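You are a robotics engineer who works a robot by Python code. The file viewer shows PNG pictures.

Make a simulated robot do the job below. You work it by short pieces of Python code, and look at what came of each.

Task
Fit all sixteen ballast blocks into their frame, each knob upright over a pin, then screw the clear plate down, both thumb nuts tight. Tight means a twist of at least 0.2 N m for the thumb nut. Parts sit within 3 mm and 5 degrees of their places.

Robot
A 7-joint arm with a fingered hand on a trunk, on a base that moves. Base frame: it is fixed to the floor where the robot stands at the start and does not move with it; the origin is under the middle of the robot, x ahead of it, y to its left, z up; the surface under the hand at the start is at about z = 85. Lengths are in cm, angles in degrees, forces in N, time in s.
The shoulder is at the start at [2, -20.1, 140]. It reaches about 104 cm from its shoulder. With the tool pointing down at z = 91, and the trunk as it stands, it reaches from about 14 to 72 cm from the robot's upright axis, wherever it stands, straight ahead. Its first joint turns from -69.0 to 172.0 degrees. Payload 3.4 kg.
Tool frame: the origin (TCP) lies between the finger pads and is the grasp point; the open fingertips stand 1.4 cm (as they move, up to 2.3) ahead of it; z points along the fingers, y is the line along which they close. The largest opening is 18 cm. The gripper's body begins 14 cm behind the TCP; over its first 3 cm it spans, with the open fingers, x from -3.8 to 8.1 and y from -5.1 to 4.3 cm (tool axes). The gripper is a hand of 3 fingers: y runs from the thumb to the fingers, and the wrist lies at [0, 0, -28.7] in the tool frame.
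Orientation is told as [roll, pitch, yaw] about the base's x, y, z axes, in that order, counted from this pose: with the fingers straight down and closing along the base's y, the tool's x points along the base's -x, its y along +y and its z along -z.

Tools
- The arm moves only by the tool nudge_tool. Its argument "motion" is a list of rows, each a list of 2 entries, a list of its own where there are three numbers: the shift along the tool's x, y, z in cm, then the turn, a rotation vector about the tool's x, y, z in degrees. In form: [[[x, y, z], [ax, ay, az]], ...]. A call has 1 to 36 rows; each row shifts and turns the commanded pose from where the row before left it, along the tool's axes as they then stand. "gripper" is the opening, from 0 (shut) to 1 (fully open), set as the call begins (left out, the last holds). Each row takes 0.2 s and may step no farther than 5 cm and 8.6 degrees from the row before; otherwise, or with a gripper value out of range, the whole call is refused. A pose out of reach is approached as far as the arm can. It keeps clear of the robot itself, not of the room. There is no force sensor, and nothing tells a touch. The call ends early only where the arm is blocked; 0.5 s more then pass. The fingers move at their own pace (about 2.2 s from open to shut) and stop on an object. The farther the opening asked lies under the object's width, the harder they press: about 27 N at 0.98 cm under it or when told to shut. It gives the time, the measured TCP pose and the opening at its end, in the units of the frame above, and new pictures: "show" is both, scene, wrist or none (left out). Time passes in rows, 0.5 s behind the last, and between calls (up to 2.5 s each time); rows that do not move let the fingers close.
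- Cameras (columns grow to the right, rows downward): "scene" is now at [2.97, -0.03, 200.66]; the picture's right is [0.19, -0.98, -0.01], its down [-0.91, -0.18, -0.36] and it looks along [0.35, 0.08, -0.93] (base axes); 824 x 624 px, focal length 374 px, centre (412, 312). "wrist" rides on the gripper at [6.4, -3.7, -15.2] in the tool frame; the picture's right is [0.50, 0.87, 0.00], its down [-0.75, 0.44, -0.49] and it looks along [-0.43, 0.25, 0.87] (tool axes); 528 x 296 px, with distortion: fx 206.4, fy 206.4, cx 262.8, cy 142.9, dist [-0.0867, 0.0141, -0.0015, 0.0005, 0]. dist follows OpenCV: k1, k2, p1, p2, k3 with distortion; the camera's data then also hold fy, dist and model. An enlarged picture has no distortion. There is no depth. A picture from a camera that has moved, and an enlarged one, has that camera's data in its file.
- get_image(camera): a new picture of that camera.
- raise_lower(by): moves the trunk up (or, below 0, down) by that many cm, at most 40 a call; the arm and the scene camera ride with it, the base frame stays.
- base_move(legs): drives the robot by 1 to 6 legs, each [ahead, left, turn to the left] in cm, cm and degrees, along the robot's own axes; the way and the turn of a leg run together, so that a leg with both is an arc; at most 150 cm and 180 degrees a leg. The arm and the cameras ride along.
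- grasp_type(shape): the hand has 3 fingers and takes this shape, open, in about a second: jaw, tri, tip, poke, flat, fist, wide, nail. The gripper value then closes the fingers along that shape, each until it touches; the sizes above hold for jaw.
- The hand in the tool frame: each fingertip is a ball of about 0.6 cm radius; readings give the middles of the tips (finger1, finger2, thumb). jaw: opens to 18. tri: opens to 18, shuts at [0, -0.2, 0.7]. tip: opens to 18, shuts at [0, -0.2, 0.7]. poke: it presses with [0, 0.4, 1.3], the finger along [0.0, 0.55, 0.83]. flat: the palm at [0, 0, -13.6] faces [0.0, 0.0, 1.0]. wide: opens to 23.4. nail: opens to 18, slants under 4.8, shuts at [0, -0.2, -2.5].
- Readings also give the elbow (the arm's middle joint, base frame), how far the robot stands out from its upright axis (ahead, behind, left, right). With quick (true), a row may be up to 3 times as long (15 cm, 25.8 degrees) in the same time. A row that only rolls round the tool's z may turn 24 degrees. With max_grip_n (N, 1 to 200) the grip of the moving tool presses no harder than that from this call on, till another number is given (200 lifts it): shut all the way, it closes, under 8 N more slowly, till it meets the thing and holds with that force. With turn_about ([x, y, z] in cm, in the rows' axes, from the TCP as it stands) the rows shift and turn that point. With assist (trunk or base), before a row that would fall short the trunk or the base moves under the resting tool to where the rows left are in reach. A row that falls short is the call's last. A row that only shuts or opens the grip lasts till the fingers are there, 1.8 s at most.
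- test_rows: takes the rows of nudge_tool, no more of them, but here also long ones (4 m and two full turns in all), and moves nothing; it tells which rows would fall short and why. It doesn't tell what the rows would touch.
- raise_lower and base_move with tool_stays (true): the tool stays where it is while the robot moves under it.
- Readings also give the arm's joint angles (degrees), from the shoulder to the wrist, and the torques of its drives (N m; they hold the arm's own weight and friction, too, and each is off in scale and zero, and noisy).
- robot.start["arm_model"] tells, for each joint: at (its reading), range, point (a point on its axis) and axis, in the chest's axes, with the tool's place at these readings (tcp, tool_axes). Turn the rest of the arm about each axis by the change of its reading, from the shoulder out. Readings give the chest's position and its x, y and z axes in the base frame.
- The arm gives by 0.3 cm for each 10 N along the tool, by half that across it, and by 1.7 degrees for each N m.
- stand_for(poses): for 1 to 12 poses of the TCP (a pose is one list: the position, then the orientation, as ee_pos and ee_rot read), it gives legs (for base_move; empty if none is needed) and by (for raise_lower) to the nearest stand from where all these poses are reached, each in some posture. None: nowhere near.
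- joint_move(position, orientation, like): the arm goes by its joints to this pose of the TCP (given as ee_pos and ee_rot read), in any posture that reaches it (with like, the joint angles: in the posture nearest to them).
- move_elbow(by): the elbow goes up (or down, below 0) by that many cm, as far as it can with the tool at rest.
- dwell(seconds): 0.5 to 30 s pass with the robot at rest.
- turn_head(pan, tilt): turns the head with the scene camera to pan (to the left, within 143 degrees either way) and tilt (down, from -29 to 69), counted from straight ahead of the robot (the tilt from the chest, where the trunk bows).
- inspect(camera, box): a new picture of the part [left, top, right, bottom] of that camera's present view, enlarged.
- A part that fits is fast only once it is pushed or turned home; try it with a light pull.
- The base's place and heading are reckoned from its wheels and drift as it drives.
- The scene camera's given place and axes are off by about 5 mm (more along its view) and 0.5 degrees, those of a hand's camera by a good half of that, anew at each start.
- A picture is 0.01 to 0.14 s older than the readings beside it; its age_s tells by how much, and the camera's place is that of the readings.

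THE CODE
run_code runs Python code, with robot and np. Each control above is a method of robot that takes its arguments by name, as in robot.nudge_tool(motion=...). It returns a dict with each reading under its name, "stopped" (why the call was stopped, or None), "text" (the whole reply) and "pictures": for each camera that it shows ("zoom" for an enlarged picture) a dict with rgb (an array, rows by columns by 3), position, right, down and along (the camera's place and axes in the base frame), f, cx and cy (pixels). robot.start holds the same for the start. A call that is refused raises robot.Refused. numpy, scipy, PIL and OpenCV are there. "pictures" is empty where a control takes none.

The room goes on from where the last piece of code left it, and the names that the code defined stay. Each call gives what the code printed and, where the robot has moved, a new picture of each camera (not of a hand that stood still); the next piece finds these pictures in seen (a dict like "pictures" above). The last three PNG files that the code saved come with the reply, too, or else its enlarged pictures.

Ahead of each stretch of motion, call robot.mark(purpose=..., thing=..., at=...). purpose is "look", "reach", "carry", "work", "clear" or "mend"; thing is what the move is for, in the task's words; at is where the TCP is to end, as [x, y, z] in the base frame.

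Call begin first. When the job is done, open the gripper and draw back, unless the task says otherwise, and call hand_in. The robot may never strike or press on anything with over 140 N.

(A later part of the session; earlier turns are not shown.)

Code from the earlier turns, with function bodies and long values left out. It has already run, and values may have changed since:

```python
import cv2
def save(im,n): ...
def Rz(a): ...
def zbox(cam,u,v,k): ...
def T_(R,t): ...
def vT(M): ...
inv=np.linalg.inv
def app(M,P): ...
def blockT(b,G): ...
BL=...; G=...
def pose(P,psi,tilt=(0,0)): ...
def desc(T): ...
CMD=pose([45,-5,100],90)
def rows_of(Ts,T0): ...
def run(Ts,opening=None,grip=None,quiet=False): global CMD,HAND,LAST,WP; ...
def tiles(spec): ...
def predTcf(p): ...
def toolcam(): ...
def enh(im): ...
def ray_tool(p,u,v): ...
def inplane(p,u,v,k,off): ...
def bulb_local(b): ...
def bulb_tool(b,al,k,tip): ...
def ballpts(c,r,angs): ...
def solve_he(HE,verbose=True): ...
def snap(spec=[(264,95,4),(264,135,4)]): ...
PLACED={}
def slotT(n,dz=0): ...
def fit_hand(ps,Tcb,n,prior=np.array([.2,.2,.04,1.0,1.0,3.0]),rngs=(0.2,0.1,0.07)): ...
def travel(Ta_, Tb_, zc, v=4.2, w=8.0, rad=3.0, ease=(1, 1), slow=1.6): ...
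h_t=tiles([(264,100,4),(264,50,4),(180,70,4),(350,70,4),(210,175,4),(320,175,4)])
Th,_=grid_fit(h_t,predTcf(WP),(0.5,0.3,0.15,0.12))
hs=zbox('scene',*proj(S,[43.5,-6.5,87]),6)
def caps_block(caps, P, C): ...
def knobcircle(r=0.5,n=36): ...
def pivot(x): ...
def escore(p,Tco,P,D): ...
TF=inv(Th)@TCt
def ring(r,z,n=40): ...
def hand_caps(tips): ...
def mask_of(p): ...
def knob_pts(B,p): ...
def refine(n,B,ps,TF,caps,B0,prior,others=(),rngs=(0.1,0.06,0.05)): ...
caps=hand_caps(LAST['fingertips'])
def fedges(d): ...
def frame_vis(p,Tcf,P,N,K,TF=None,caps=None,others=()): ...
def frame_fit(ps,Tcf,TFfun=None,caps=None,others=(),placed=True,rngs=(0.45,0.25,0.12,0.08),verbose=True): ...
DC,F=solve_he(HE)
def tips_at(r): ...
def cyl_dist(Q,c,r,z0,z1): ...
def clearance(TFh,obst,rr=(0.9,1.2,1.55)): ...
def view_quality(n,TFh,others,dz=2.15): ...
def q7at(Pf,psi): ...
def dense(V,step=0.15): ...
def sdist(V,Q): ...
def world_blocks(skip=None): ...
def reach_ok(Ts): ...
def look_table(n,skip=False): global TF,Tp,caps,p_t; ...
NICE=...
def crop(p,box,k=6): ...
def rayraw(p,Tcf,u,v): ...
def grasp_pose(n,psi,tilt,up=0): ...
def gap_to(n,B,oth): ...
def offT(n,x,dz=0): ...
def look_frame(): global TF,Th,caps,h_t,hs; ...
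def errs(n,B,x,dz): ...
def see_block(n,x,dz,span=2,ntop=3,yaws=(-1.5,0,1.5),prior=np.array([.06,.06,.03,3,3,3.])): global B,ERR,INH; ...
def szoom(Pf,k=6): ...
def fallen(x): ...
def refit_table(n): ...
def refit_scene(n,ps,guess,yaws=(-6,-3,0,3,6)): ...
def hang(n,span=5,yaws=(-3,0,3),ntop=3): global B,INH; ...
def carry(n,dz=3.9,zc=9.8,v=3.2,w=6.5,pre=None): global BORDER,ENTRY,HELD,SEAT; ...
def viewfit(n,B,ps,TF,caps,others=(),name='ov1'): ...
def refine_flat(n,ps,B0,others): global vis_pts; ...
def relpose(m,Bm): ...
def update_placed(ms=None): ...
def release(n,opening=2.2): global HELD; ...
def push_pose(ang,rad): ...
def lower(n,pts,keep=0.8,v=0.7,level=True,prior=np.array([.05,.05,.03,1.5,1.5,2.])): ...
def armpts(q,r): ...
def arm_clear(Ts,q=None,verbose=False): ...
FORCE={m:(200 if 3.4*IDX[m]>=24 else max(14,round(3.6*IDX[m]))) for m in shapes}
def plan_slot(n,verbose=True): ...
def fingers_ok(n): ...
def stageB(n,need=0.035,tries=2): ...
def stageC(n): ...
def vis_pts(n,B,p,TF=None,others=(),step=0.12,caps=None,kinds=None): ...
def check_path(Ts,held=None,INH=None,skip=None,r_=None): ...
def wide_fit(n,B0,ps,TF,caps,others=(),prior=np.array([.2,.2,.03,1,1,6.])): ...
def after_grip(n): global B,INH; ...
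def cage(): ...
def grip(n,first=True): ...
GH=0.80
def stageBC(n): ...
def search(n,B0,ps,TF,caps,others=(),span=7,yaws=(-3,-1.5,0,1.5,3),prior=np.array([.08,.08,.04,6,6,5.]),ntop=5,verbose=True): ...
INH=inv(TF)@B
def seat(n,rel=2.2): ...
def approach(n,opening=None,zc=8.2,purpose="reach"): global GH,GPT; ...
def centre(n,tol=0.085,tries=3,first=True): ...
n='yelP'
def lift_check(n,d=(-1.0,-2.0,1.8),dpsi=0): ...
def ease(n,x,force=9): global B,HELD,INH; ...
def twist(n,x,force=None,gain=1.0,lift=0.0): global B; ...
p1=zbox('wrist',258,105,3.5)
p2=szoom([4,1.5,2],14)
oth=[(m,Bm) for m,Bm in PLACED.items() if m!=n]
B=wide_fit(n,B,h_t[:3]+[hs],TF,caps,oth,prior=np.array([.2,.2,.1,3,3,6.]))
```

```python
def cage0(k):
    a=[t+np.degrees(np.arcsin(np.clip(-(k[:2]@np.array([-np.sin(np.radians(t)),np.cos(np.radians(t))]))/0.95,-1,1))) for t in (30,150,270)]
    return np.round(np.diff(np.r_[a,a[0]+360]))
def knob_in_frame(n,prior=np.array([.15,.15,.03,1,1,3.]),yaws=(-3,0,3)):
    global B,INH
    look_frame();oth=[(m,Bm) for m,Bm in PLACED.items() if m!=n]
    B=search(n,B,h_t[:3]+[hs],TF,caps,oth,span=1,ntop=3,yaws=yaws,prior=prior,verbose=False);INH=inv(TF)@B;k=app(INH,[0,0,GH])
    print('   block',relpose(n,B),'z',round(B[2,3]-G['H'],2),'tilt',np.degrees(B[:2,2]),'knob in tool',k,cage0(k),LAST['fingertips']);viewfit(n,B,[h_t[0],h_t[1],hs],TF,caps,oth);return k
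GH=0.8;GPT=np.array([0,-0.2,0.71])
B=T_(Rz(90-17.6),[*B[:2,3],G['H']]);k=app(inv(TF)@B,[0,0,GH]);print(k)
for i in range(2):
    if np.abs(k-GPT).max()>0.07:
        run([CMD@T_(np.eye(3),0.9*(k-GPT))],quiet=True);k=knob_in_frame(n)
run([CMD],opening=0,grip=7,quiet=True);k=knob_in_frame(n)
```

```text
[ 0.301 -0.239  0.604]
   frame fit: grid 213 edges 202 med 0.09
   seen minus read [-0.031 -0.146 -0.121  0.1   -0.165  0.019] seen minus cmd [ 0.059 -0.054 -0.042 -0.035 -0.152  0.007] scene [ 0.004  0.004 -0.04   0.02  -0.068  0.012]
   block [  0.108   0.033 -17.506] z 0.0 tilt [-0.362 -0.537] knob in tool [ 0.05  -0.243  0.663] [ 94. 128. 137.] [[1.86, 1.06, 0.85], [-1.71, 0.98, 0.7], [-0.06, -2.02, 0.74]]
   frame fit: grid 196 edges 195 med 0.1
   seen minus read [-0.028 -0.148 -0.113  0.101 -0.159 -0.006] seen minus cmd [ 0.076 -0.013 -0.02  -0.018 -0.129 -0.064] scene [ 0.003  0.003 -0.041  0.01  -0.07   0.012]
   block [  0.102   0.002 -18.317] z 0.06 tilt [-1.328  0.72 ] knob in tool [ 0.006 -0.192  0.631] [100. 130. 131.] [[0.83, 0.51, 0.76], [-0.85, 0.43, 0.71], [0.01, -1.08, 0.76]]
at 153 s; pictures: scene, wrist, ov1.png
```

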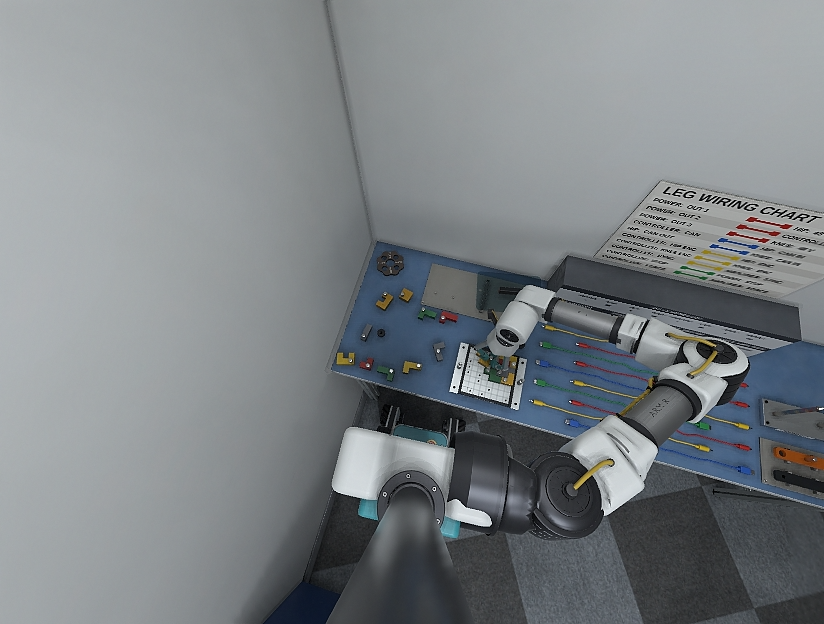

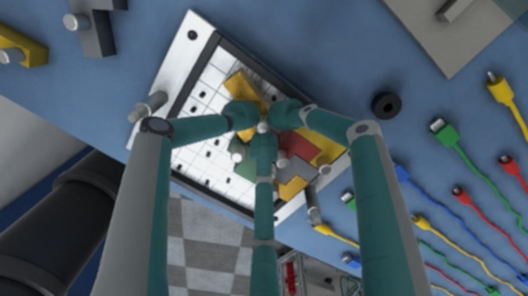

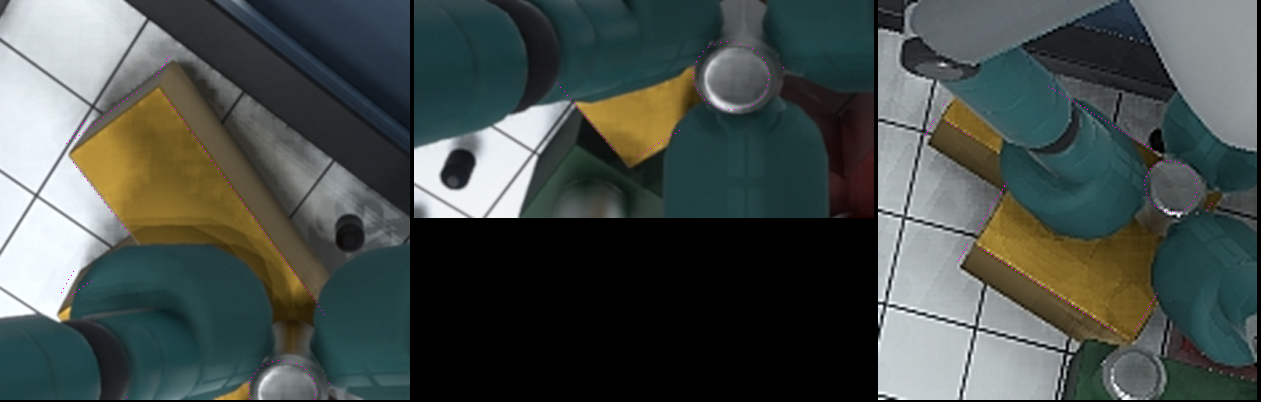

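```python
run([CMD],opening=0,grip=20,quiet=True);k=knob_in_frame(n)
if cage0(k).max()<141:
    cur=relpose(n,B);kk=app(F,B[:3,3]);Ts=[T_(np.eye(3),[0,0,0.22])@CMD]
    for u in (.2,.45,.7,.9,1):
        Ts.append(T_(np.eye(3),kk+[(-0.02-cur[0])*u*u,(0.0-cur[1])*u,0.22])@T_(Rz(-cur[2]*u),[0,0,0])@T_(np.eye(3),-kk)@CMD)
    run(Ts,quiet=True);HELD=True;SEAT=np.array([-0.02,0.01,0.])
    see_block(n,SEAT,0.2,span=3,yaws=(-3,-1.5,0,1.5),prior=np.array([.08,.08,.04,2,2,3.]));print(app(INH,[0,0,GH]))
```

```text
frame fit: grid 195 edges 194 med 0.09
   seen minus read [-0.03  -0.144 -0.117  0.104 -0.173  0.002] seen minus cmd [ 0.073 -0.03  -0.043 -0.017 -0.145 -0.051] scene [ 0.002  0.008 -0.038  0.023 -0.076  0.015]
   block [  0.084  -0.091 -17.913] z 0.07 tilt [-0.953  1.396] knob in tool [-0.012 -0.128  0.592] [107. 128. 126.] [[0.71, 0.52, 0.72], [-0.85, 0.43, 0.71], [0.06, -1.02, 0.7]]
   frame fit: grid 182 edges 196 med 0.1
   seen minus read [-0.111 -0.149 -0.038 -0.117 -0.155 -0.032] seen minus cmd [ 0.147 -0.058 -0.053  0.067 -0.265 -0.123] scene [ 0.003  0.003 -0.041  0.013 -0.075  0.012]
     fit [-0.056  0.052 -0.067 -0.558 -0.856  0.413] 173 138 88
   foot err [ 0.093 -0.121  0.017] rot [-0.302 -1.907  0.517] bottom z 0.11 0.25 gaps {'greenZ': 0.26, 'redS': 0.01} wall 1.81
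[-0.079 -0.096  0.661]
at 156 s; pictures: scene, wrist, ov1.png
```

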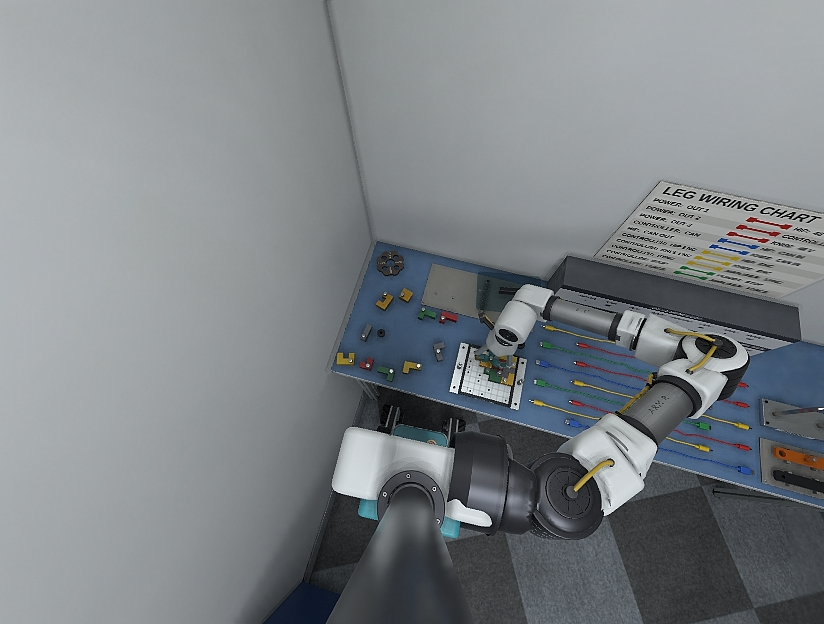

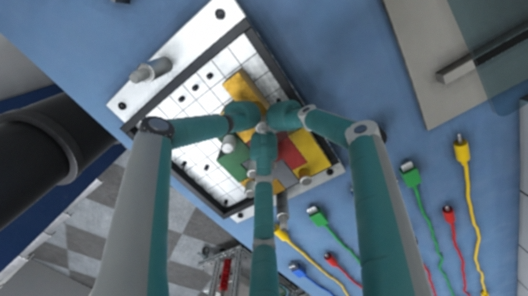

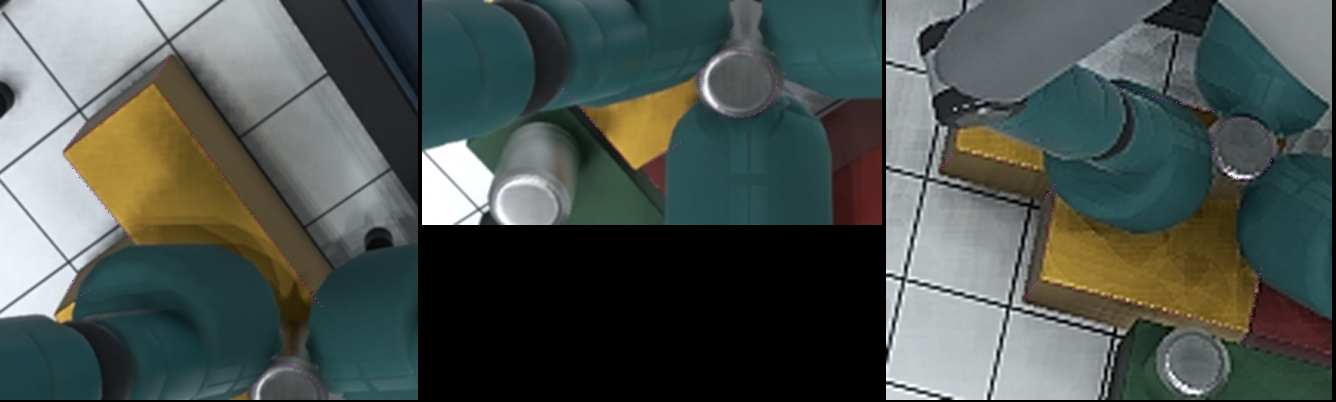

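```python
import inspect as _i
print(n, HELD, SEAT, desc(CMD) if True else '')
```

```text
yelP True [-0.02  0.01  0.  ] [ 48.176  -5.471  89.509 204.763   0.115   1.406]
at 156 s; pictures: none, as the robot has not moved
```

```python
robot.mark(purpose="carry",thing=NICE[n]+" ballast block",at=[float(x) for x in (F@slotT(n)@inv(INH))[:3,3]])
ok=seat(n);print(ok)
```

```text
t 156.4 open 0.85 q [80.0, 49.4, -113.3, 113.4, -108.5, 65.5, -40.9] tq [16.35, 1.22, 8.08, 2.55, 0.97, -0.2, 0.12]
   frame fit: grid 187 edges 191 med 0.09
   seen minus read [ 0.024 -0.047  0.049  0.022 -0.017 -0.095] seen minus cmd [ 0.106 -0.103  0.01   0.139 -0.163 -0.065] scene [ 0.006  0.009 -0.044  0.013 -0.073  0.011]
     fit [-0.027 -0.006  0.002  1.08  -0.221  0.793] 165 130 88
   foot err [-0.085 -0.062  0.06 ] rot [ 0.003 -0.766  0.864] bottom z -0.02 0.03 gaps {'greenZ': 0.08, 'redS': 0.05} wall 1.93
released: open 2.16 [[1.56, 0.87, 0.85], [-1.52, 0.85, 0.72], [0.02, -1.67, 0.7]]
   frame fit: grid 198 edges 194 med 0.1
   seen minus read [ 0.025 -0.041  0.051  0.021 -0.018 -0.098] seen minus cmd [ 0.093 -0.06   0.051  0.16  -0.132 -0.043] scene [ 0.009  0.003 -0.045  0.005 -0.076  0.012]
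    greenZ [-0.095 -0.051  0.541] 281 223
    yelL1 [0.054 0.018 0.38 ] 298 292
    redS [ 0.089 -0.056 -0.362] 191 92
    greyS [-0.006 -0.171  0.463] 172 129
    goldV [ 0.038 -0.065  0.132] 172 157
    yelP [-0.128 -0.042  0.787] 234 202
True
at 158 s; pictures: scene, wrist, ov1.png
```

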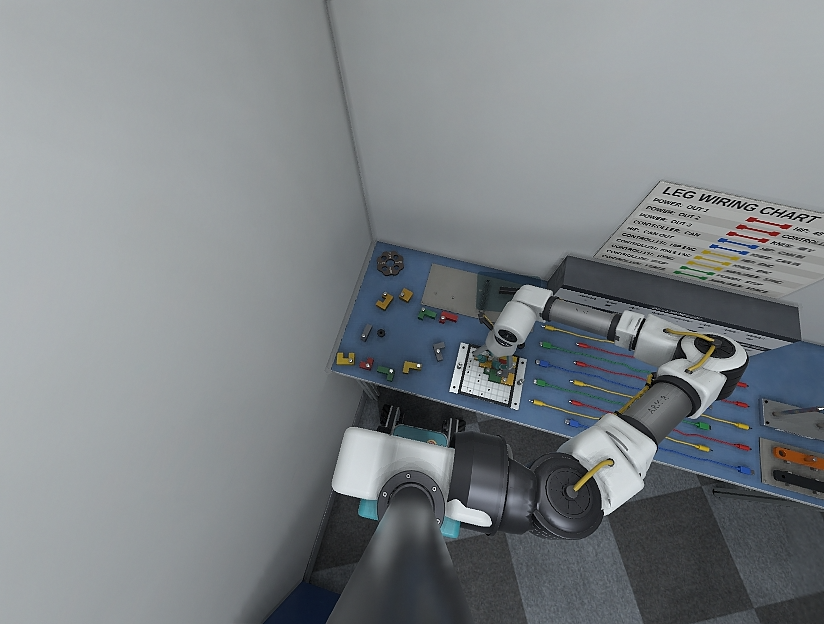

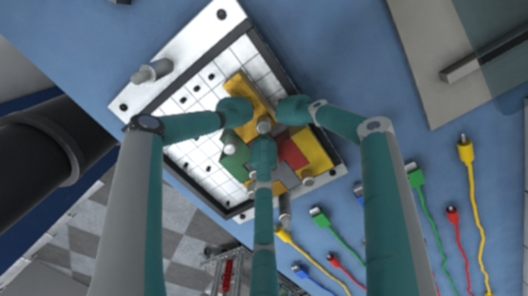

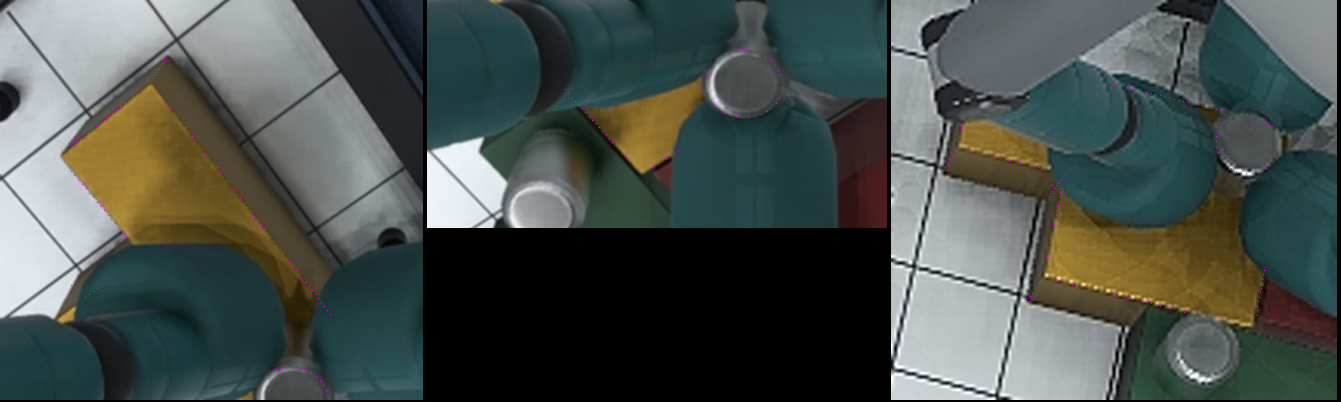

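```python
n='greyL';approach(n)
```

```text
path: 9 rows; clearance block 9.00  fingers 0.43 yelP@0 left wall 24.2 back wall 25.3
   arm (np.float64(27.9), np.float64(20.1), array([  78.,   26., -110.,  108., -109.,   70.,  -30.]))
t 159.8 open 2.16 cmd [ 46.434  10.305  89.556 211.232  -0.003  -0.029] hand-cmd [ 0.147  0.062  0.125  0.126 -0.027 -0.175]
   q [78.4, 25.2, -109.9, 107.9, -109.0, 70.5, -29.1] tq [18.78, 0.27, 8.17, 2.72, 0.64, -0.16, 0.05] tips [[1.48, 0.79, 0.81], [-1.52, 0.85, 0.72], [0.02, -1.67, 0.7]] trunk 3.7
n 582 med 0.22 inl 0.86
   seen minus read [-0.08  -0.124  0.034 -0.067 -0.086 -0.003] seen minus cmd [ 0.064 -0.064  0.159  0.047 -0.116 -0.224]
   block vs map [-0.006 -0.026 -0.    -0.002 -0.004 -0.313] (181, np.int64(90))
at 160 s; pictures: scene, wrist, ov2.png
```

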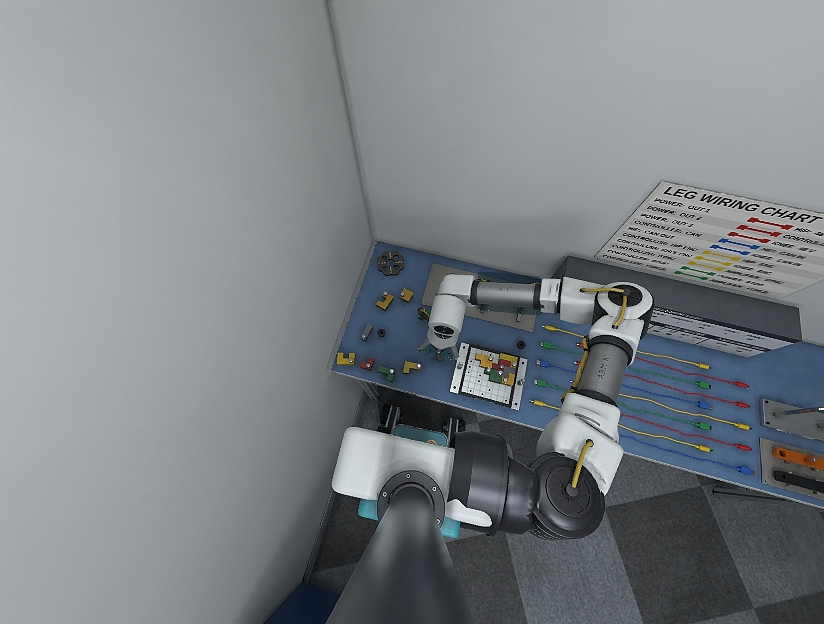

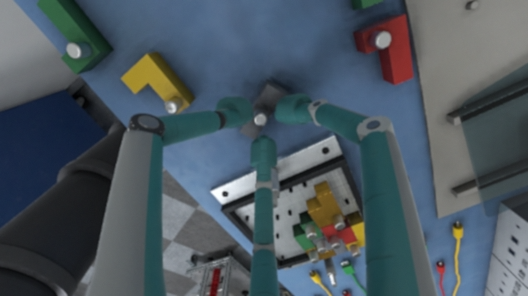

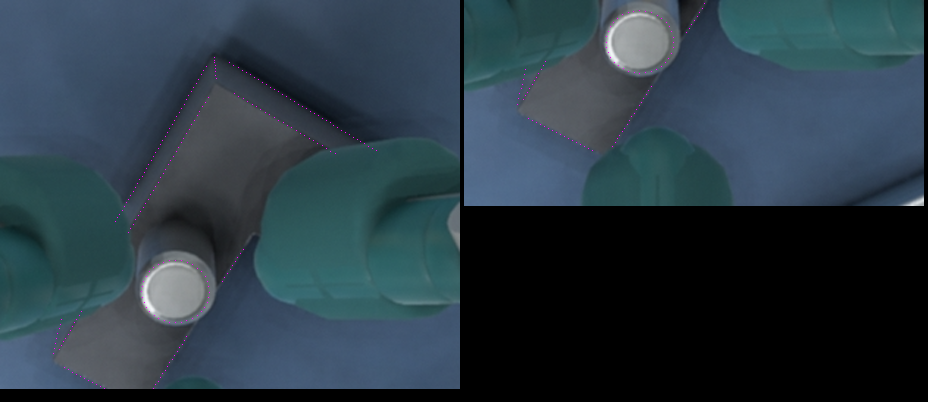

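```python
def grip7(n,first=True):
    centre(n,first=first)
    run([CMD],opening=0,grip=7,quiet=True);print('   7 N: open',LAST['opening'],LAST['fingertips'])
    look_table(n,skip=True);after_grip(n);k=app(INH,[0,0,GH]);print('   cage0',cage0(k),'tips over top',app(inv(INH),LAST['fingertips'])[:,2])
    return abs(k[0])<0.13 and -0.3<k[1]<-0.0 and cage0(k).max()<143
def gripF(n,look=True):
    run([CMD],opening=0,grip=FORCE[n],quiet=True);print('t',LAST['time_s'],FORCE[n],'N: open',LAST['opening'],LAST['fingertips'])
    if look:
        look_table(n,skip=True);after_grip(n);k=app(INH,[0,0,GH]);print('   cage0',cage0(k),'tips over top',app(inv(INH),LAST['fingertips'])[:,2])
        return abs(k[0])<0.16 and -0.33<k[1]<0.03 and cage0(k).max()<147
ok=grip7(n);print(ok)
if ok: print(gripF(n))
```

```text
knob in tool [-0.012 -0.31   1.968]
n 544 med 0.22 inl 0.87
   seen minus read [ 0.081 -0.141  0.039  0.021 -0.038 -0.001] seen minus cmd [ 0.12  -0.113  0.08   0.092 -0.191 -0.448]
   block vs map [-0.003 -0.005 -0.    -0.002 -0.003  0.02 ] (207, np.int64(134))
   knob in tool [ 0.031 -0.335  0.694]
n 538 med 0.21 inl 0.9
   seen minus read [ 0.042 -0.161  0.022 -0.015 -0.144 -0.031] seen minus cmd [ 0.205 -0.082  0.03   0.06  -0.216 -0.481]
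   block vs map [ 0.001 -0.001  0.    -0.001 -0.002  0.125] (203, np.int64(141))
   knob in tool [-0.065 -0.276  0.657]
n 541 med 0.21 inl 0.92
   seen minus read [ 0.038 -0.162  0.02  -0.02  -0.134 -0.032] seen minus cmd [ 0.23  -0.022 -0.004  0.077 -0.199 -0.456]
   block vs map [-0.003 -0.     0.    -0.001 -0.002  0.12 ] (212, np.int64(139))
   knob in tool [-0.052 -0.208  0.666]
   7 N: open 1.31 [[0.67, 0.43, 0.71], [-1.13, 0.75, 0.76], [-0.02, -1.45, 0.66]]
n 381 med 0.14 inl 0.95
   seen minus read [ 0.052 -0.171  0.031 -0.02  -0.137 -0.038] seen minus cmd [ 0.257 -0.058  0.035  0.082 -0.187 -0.473]
   wide fit 146 115
   moved by grip [-0.063  0.053  0.007 -0.501 -0.237 -5.788] grip point in tool [-0.124 -0.313  0.697] cage 141.76
   cage0 [ 87. 148. 125.] tips over top [0.763 0.712 0.824]
False
at 163 s; pictures: scene, wrist, ov2.png, ov1.png
```

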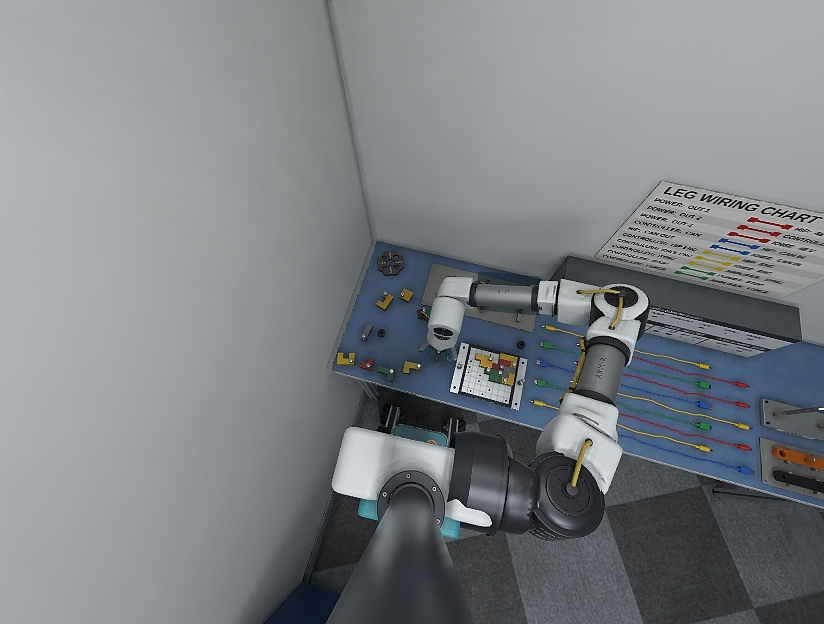

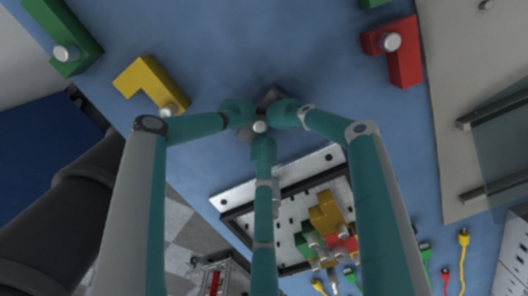

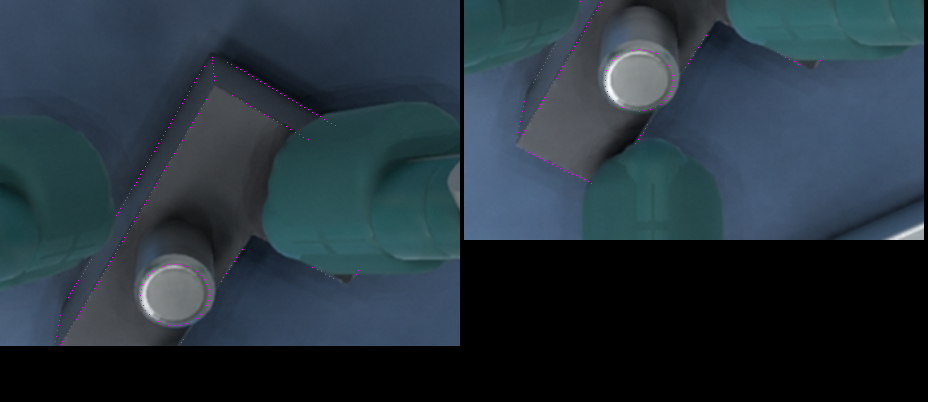

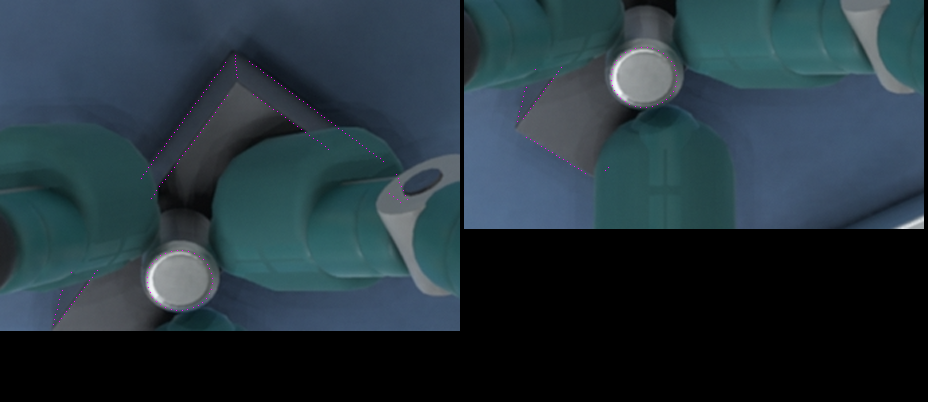

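```python
def regrip(n,gh=0.83):
    global GH
    BL[n]=np.array([*B[:2,3],np.degrees(np.arctan2(B[1,0],B[0,0]))]);GH=gh
    kp=app(inv(TF),[*BL[n][:2],G['zt']+GH]);print('knob in tool',kp,'BL',BL[n])
    robot.mark(purpose="mend",thing=NICE[n]+" ballast block",at=[float(x) for x in CMD[:3,3]])
    run([CMD,CMD@T_(np.eye(3),0.85*(kp-GPT))],opening=2.5,quiet=True);look_table(n);refit_table(n)
    return grip7(n,first=False)
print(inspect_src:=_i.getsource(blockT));print(BL[n],np.degrees(np.arctan2(B[1,0],B[0,0])))
GPT=np.array([0.02,-0.2,0.71])
ok=regrip(n);print(ok)
if ok: print(gripF(n))
```

```text
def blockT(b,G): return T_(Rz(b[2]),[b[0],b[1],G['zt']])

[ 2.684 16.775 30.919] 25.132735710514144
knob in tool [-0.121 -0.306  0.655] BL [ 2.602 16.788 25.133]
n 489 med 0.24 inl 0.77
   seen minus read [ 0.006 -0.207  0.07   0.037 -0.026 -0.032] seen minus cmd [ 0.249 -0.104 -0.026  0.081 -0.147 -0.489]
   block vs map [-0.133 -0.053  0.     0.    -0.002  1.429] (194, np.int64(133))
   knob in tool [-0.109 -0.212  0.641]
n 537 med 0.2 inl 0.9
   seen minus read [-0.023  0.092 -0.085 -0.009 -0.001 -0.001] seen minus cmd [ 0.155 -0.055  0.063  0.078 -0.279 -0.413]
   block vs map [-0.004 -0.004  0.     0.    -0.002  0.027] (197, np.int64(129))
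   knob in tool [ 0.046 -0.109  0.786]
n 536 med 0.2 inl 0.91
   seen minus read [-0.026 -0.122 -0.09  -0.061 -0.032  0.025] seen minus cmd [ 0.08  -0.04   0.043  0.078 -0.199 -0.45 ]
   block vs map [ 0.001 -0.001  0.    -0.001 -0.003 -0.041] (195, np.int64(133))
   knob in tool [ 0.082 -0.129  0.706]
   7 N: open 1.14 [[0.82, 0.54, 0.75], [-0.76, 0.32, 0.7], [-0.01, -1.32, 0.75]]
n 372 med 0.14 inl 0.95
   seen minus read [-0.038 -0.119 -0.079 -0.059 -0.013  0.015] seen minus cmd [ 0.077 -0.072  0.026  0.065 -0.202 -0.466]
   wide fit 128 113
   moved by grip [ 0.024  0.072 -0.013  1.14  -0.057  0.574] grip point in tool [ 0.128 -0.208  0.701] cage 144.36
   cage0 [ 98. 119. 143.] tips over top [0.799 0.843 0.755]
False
at 167 s; pictures: scene, wrist, ov2.png, ov1.png
```

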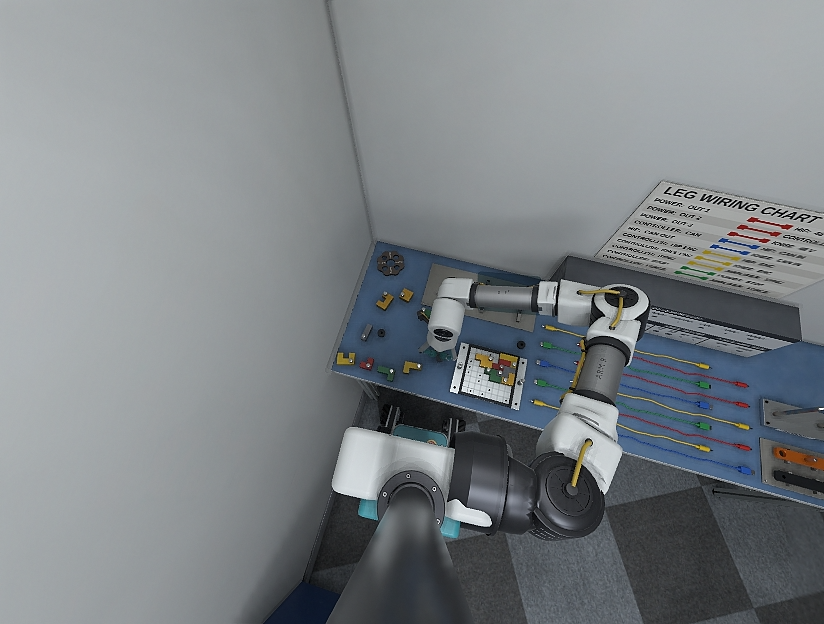

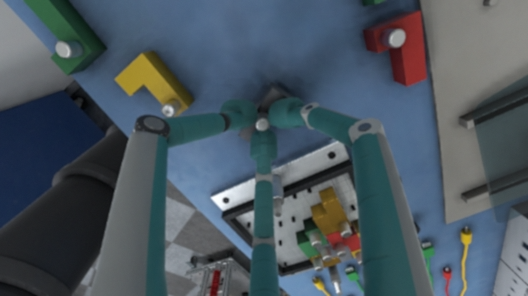

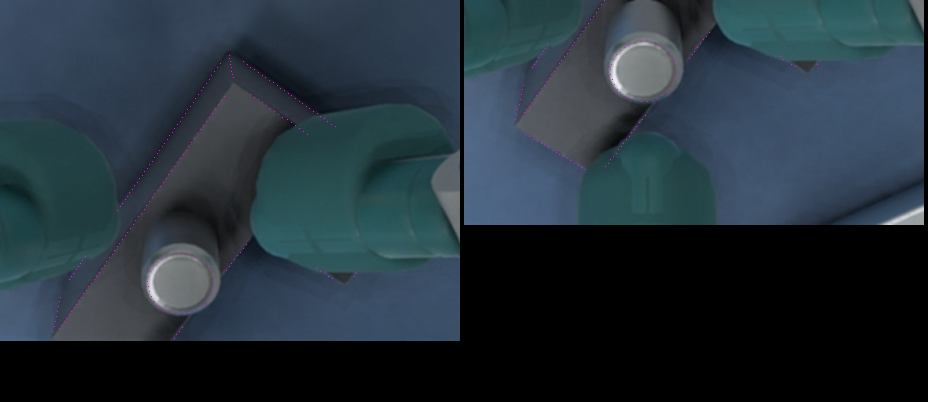

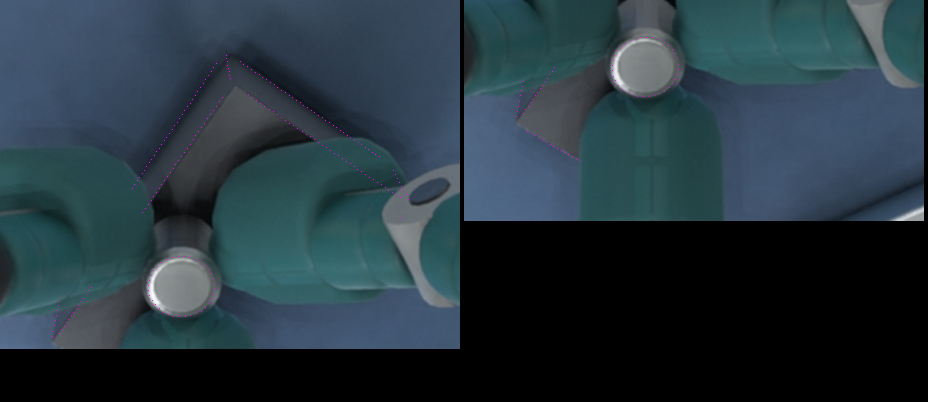

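```python
robot.mark(purpose="reach",thing=NICE[n]+" ballast block",at=[float(x) for x in CMD[:3,3]])
ok=gripF(n);print(ok)
if ok: lift_check(n,(0.3,-1.2,2.2),-8)
```

```text
t 167.7 14 N: open 0.98 [[0.82, 0.54, 0.75], [-0.6, 0.41, 0.71], [0.02, -1.18, 0.71]]
n 374 med 0.16 inl 0.94
   seen minus read [-0.03  -0.117 -0.091 -0.063 -0.017  0.016] seen minus cmd [ 0.082 -0.047  0.002  0.085 -0.19  -0.478]
   wide fit 131 107
   moved by grip [ 0.027  0.08   0.005 -0.628 -0.05  -1.23 ] grip point in tool [ 0.117 -0.223  0.659] cage 143.18
   cage0 [ 96. 121. 142.] tips over top [0.736 0.772 0.786]
True
   path: 4 rows; clearance block 3.86 post@3 fingers 3.30 post@0 left wall 24.3 back wall 27.5
t 169.1 open 1.05 [[0.74, 0.44, 0.68], [-0.6, 0.41, 0.71], [0.04, -1.07, 0.7]]
n 356 med 0.12 inl 0.97
   seen minus read [ 0.1   -0.125  0.039 -0.037 -0.025 -0.015] seen minus cmd [ 0.126  0.009  0.036  0.328 -0.04   0.074]
     fit [-0.012 -0.028 -0.     2.959  1.066 -0.623] 131 103 86
grip point in tool [ 0.103 -0.197  0.659] knob axis in tool [0.934 2.619] tilt [ 2.19  -2.113] over bench 2.05 2.35
   cage 139.12
at 169 s; pictures: scene, wrist, ov1.png
```

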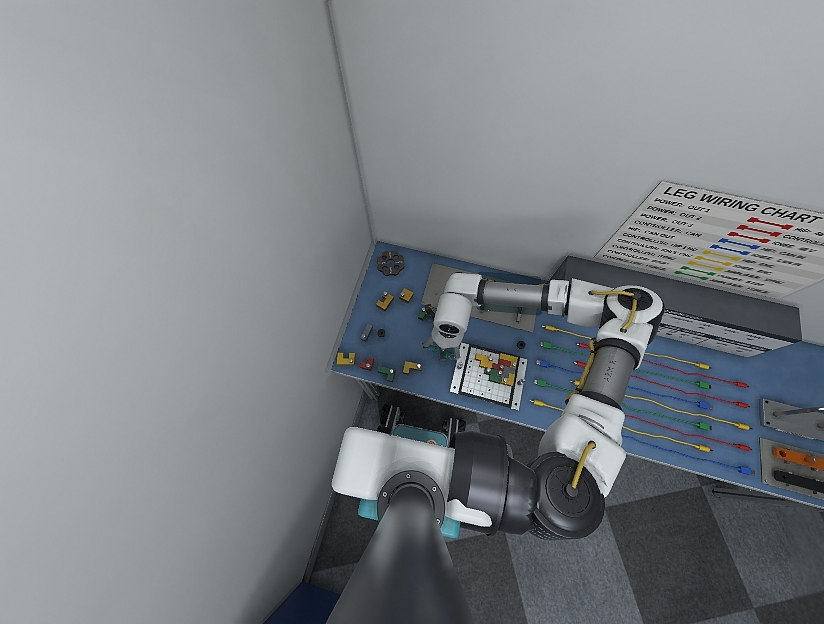

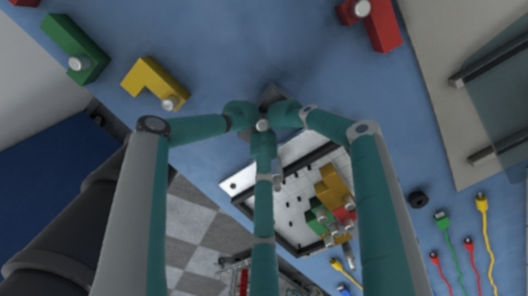

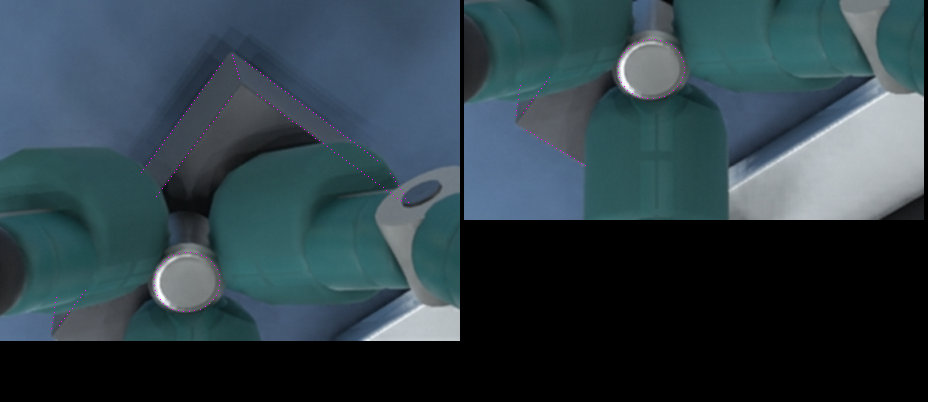

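```python
ok=carry(n,dz=3.7);fingers_ok(n)
```

```text
seat [ 0.025 -0.05   0.   ] ({'yelL1': 0.01, 'redS': 0.01, 'yelP': 0.09}, 0.06) entry [ 0.175 -0.     0.5  ] ({'yelL1': 0.06, 'redS': 0.14, 'yelP': 0.07}, -0.11)
   path: 21 rows; clearance block 0.49 yelP@20 fingers 2.69 yelP@20 left wall 26.0 back wall 22.2
   to [50.009 -5.279 92.978 97.082 -1.253  2.456]
t 173.8 open 1.02 cmd [50.009 -5.279 92.978 97.082 -1.253  2.456] hand-cmd [ 0.182  0.003  0.04   0.207 -0.128 -0.108]
   q [75.2, 50.9, -100.4, 112.7, -106.1, 76.0, 61.8] tq [16.65, 2.39, 8.97, 2.21, 0.87, -0.09, 0.09] tips [[0.74, 0.44, 0.68], [-0.6, 0.41, 0.71], [0.04, -1.07, 0.7]] trunk 3.7
   frame fit: grid 190 edges 315 med 0.13
   seen minus read [-0.043 -0.001  0.021 -0.002 -0.076  0.1  ] seen minus cmd [ 0.139  0.004  0.061  0.193 -0.245  0.013] scene [ 0.01   0.001 -0.034  0.035 -0.058  0.013]
     fit [-0.018  0.028 -0.01  -0.618  0.117 -0.196] 192 160 143
   foot err [0.136 0.014 0.051] rot [-0.127  0.634 -0.014] bottom z 3.74 3.79 gaps {'yelL1': 0.07, 'redS': 0.15, 'yelP': 0.06} wall -0.25
   grip point [ 0.088 -0.227  0.667] axis in tool [1.113 2.021]
   finger clearance at the seat (ball, pad) [ 0.16 -0.25] at entry [ 0.31 -0.1 ]
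at 174 s; pictures: scene, wrist, ov1.png
```

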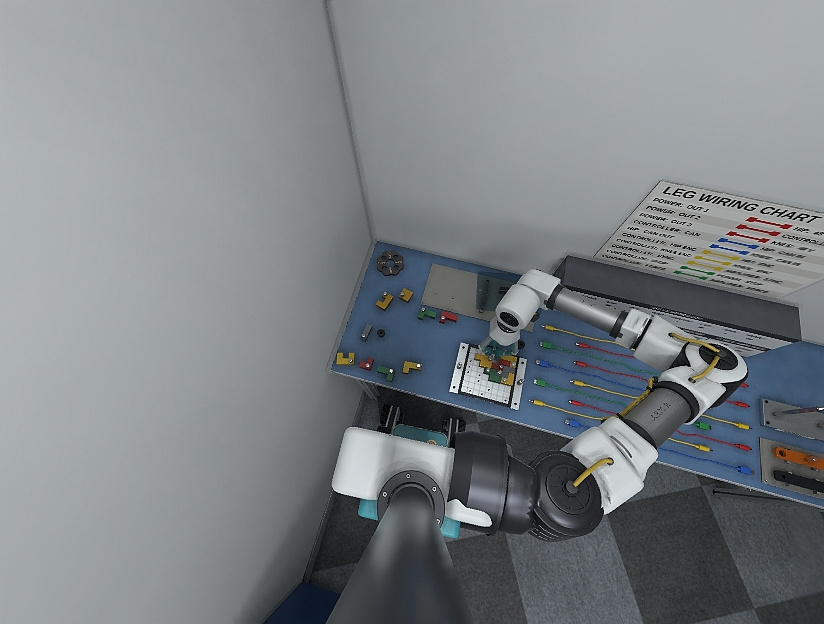

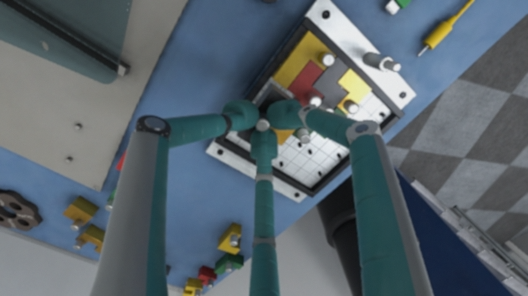

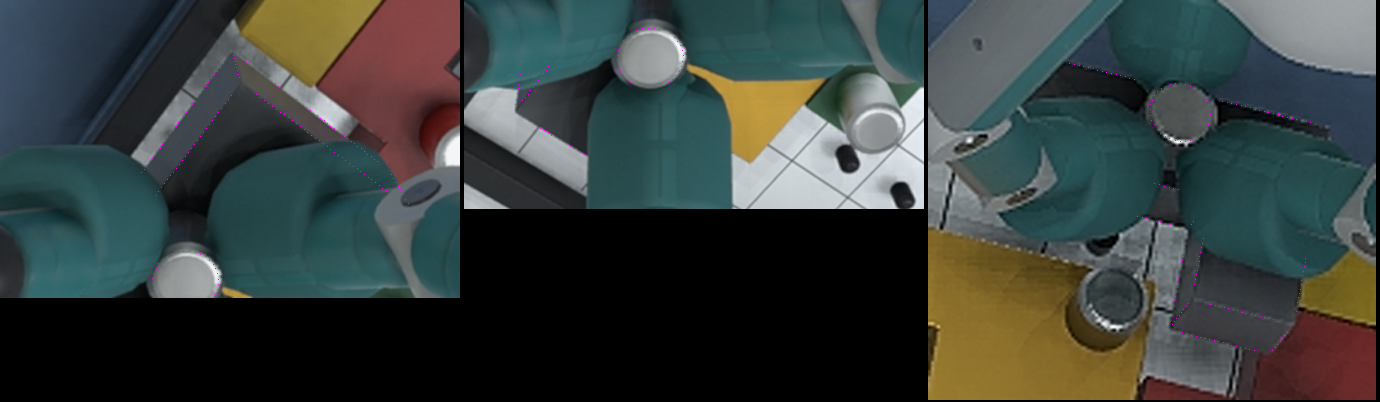

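```python
ENTRY=np.array([0.175,-0.0,0.3]);okB=stageB(n,tries=1);print(okB)
```

```text
t 174.9 open 1.06 q [74.8, 50.5, -102.1, 112.3, -107.5, 74.0, 62.3] tq [16.65, 2.36, 8.88, 2.61, 0.82, -0.04, 0.08]
   frame fit: grid 195 edges 287 med 0.12
   seen minus read [-0.019  0.264  0.226  0.043 -0.052  0.067] seen minus cmd [ 0.101  0.02   0.036  0.299 -0.093  0.202] scene [ 0.001  0.001 -0.045  0.029 -0.058  0.014]
     fit [-0.025  0.028 -0.012  0.383 -1.288 -0.757] 188 165 140
   foot err [ 0.013 -0.016 -0.012] rot [-1.226 -0.186 -0.575] bottom z 2.1 2.22 gaps {'yelL1': 0.04, 'redS': 0.16, 'yelP': 0.05} wall -0.11
True
at 175 s; pictures: scene, wrist, ov1.png
```

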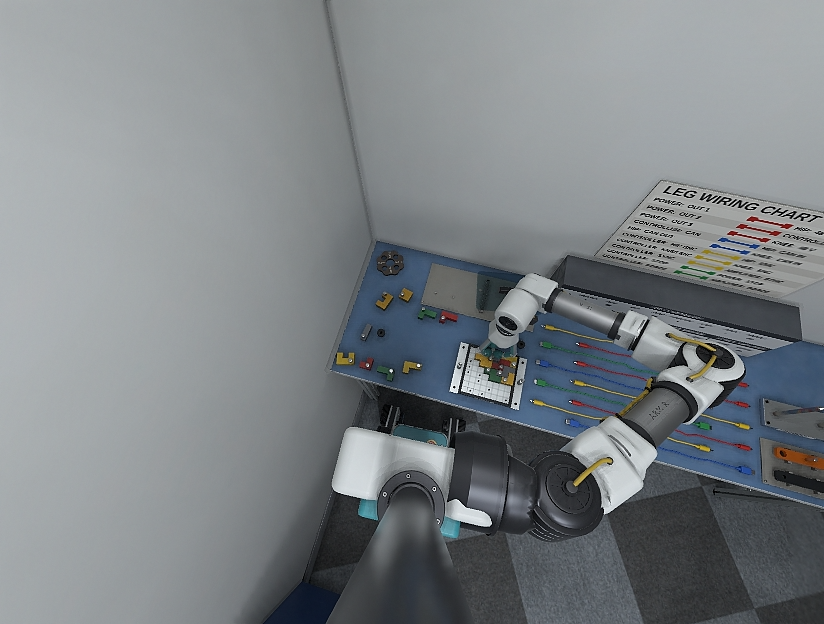

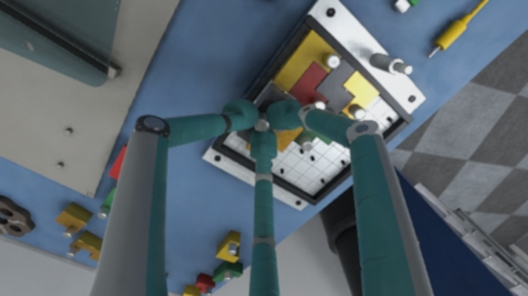

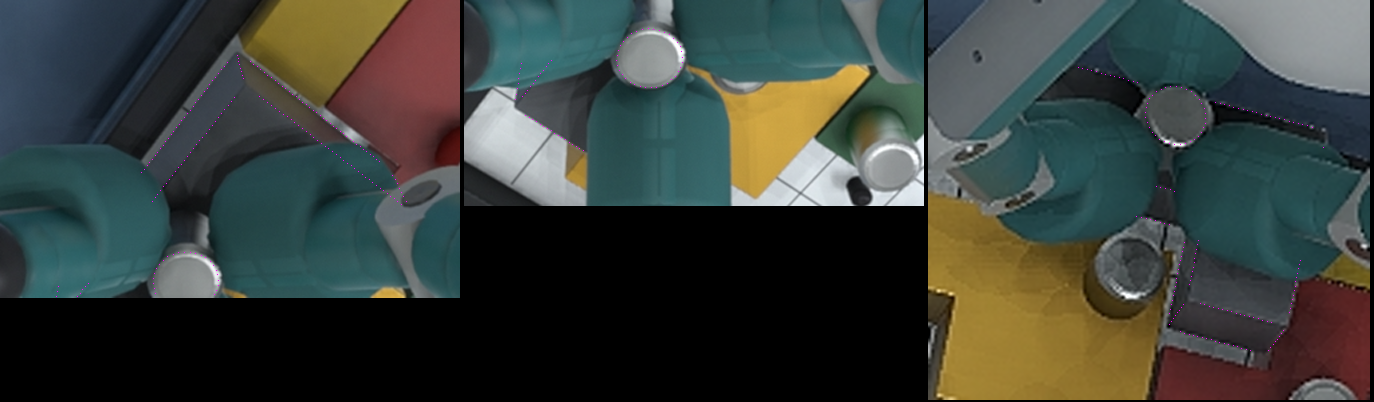

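```python
SEAT=np.array([0.0,-0.02,0.0]);okC=stageC(n);print(okC)
```

```text
t 176.2 open 1.06 q [73.9, 50.2, -102.4, 111.9, -108.5, 73.3, 62.6] tq [16.66, 2.26, 8.27, 3.35, 0.93, 0.09, 0.11]
   frame fit: grid 187 edges 260 med 0.11
   seen minus read [-0.061 -0.04   0.13   0.049 -0.117  0.111] seen minus cmd [ 0.049  0.068  0.023  0.015 -0.08   0.184] scene [ 0.    -0.    -0.049  0.025 -0.039  0.011]
     fit [ 0.02   0.026  0.028  0.143 -0.261  1.007] 148 125 101
   foot err [-0.018  0.018  0.023] rot [-1.486 -0.344  0.717] bottom z 1.2 1.35 gaps {'yelL1': 0.06, 'redS': -0.02, 'yelP': 0.08} wall 0.07
True
at 176 s; pictures: scene, wrist, ov1.png
```

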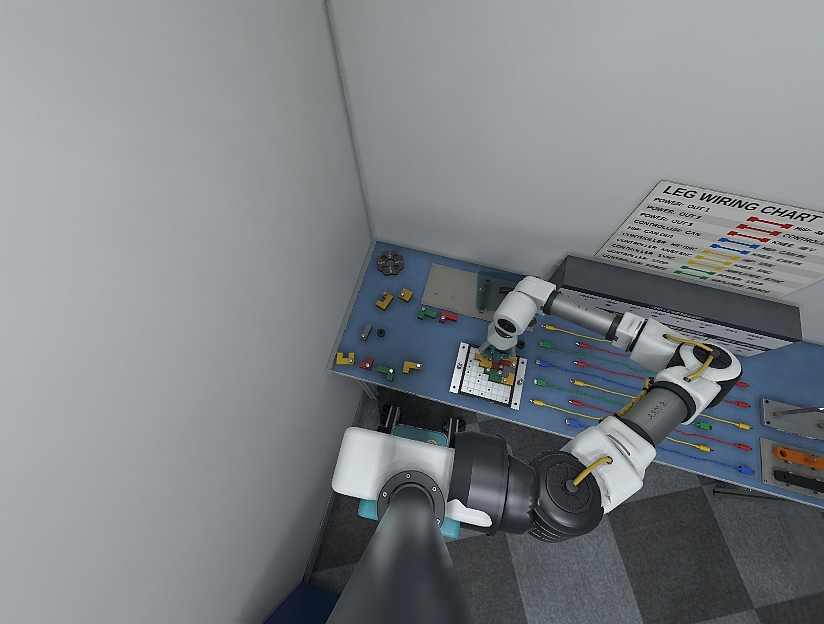

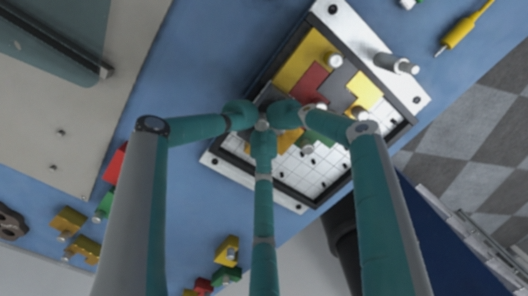

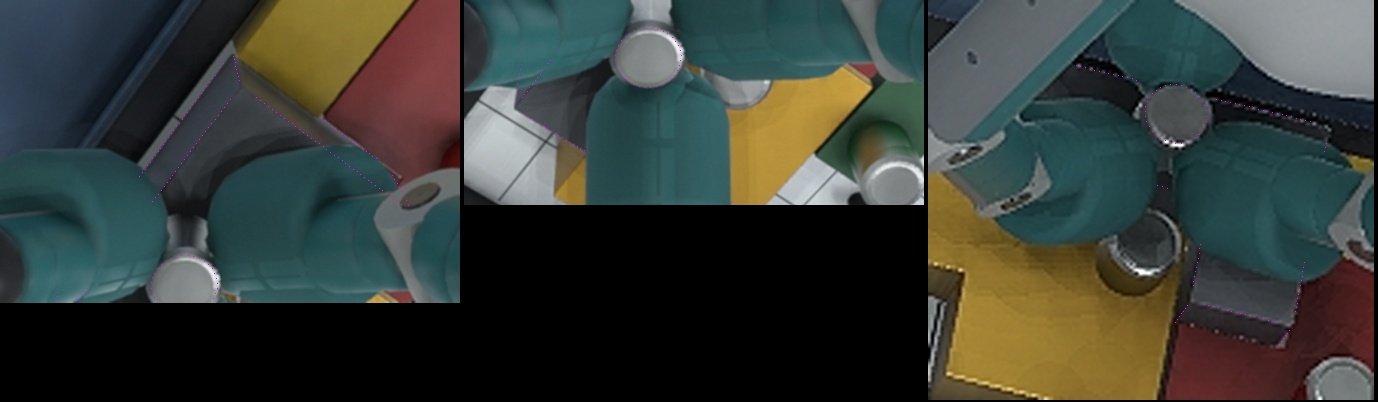

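```python
print(seat(n))
```

```text
t 177.6 open 1.05 q [72.7, 49.8, -102.6, 110.7, -109.4, 72.2, 62.8] tq [16.54, 2.77, 8.4, 2.92, 0.86, -0.14, 0.07]
   frame fit: grid 177 edges 250 med 0.12
   seen minus read [-0.016  0.061  0.101  0.069 -0.026  0.09 ] seen minus cmd [0.039 0.093 0.081 0.262 0.015 0.221] scene [ 0.006  0.01  -0.036  0.035 -0.042  0.009]
     fit [ 0.03   0.03   0.027  0.275  0.416 -0.096] 116 95 68
   foot err [0.027 0.03  0.087] rot [-0.966 -0.571  0.153] bottom z -0.01 0.1 gaps {'yelL1': 0.07, 'redS': 0.02, 'yelP': 0.04} wall 0.05
released: open 2.11 [[1.53, 0.87, 0.72], [-1.55, 0.84, 0.71], [0.01, -1.73, 0.66]]
   frame fit: grid 179 edges 256 med 0.11
   seen minus read [-0.022  0.055  0.108  0.06  -0.015  0.078] seen minus cmd [0.019 0.061 0.067 0.233 0.002 0.226] scene [ 0.001  0.01  -0.04   0.041 -0.044  0.009]
    greenZ [-0.107 -0.027  0.546] 232 213
    yelL1 [0.053 0.026 0.476] 278 266
    redS [ 0.058 -0.083  0.397] 166 144
    greyS [ 0.002 -0.163  0.215] 97 77
    goldV [ 0.032 -0.05   0.23 ] 131 125
    yelP [-0.12  -0.016  0.748] 231 214
    greyL [-0.017  0.053 -0.177] 179 129
True
at 179 s; pictures: scene, wrist, ov1.png
```

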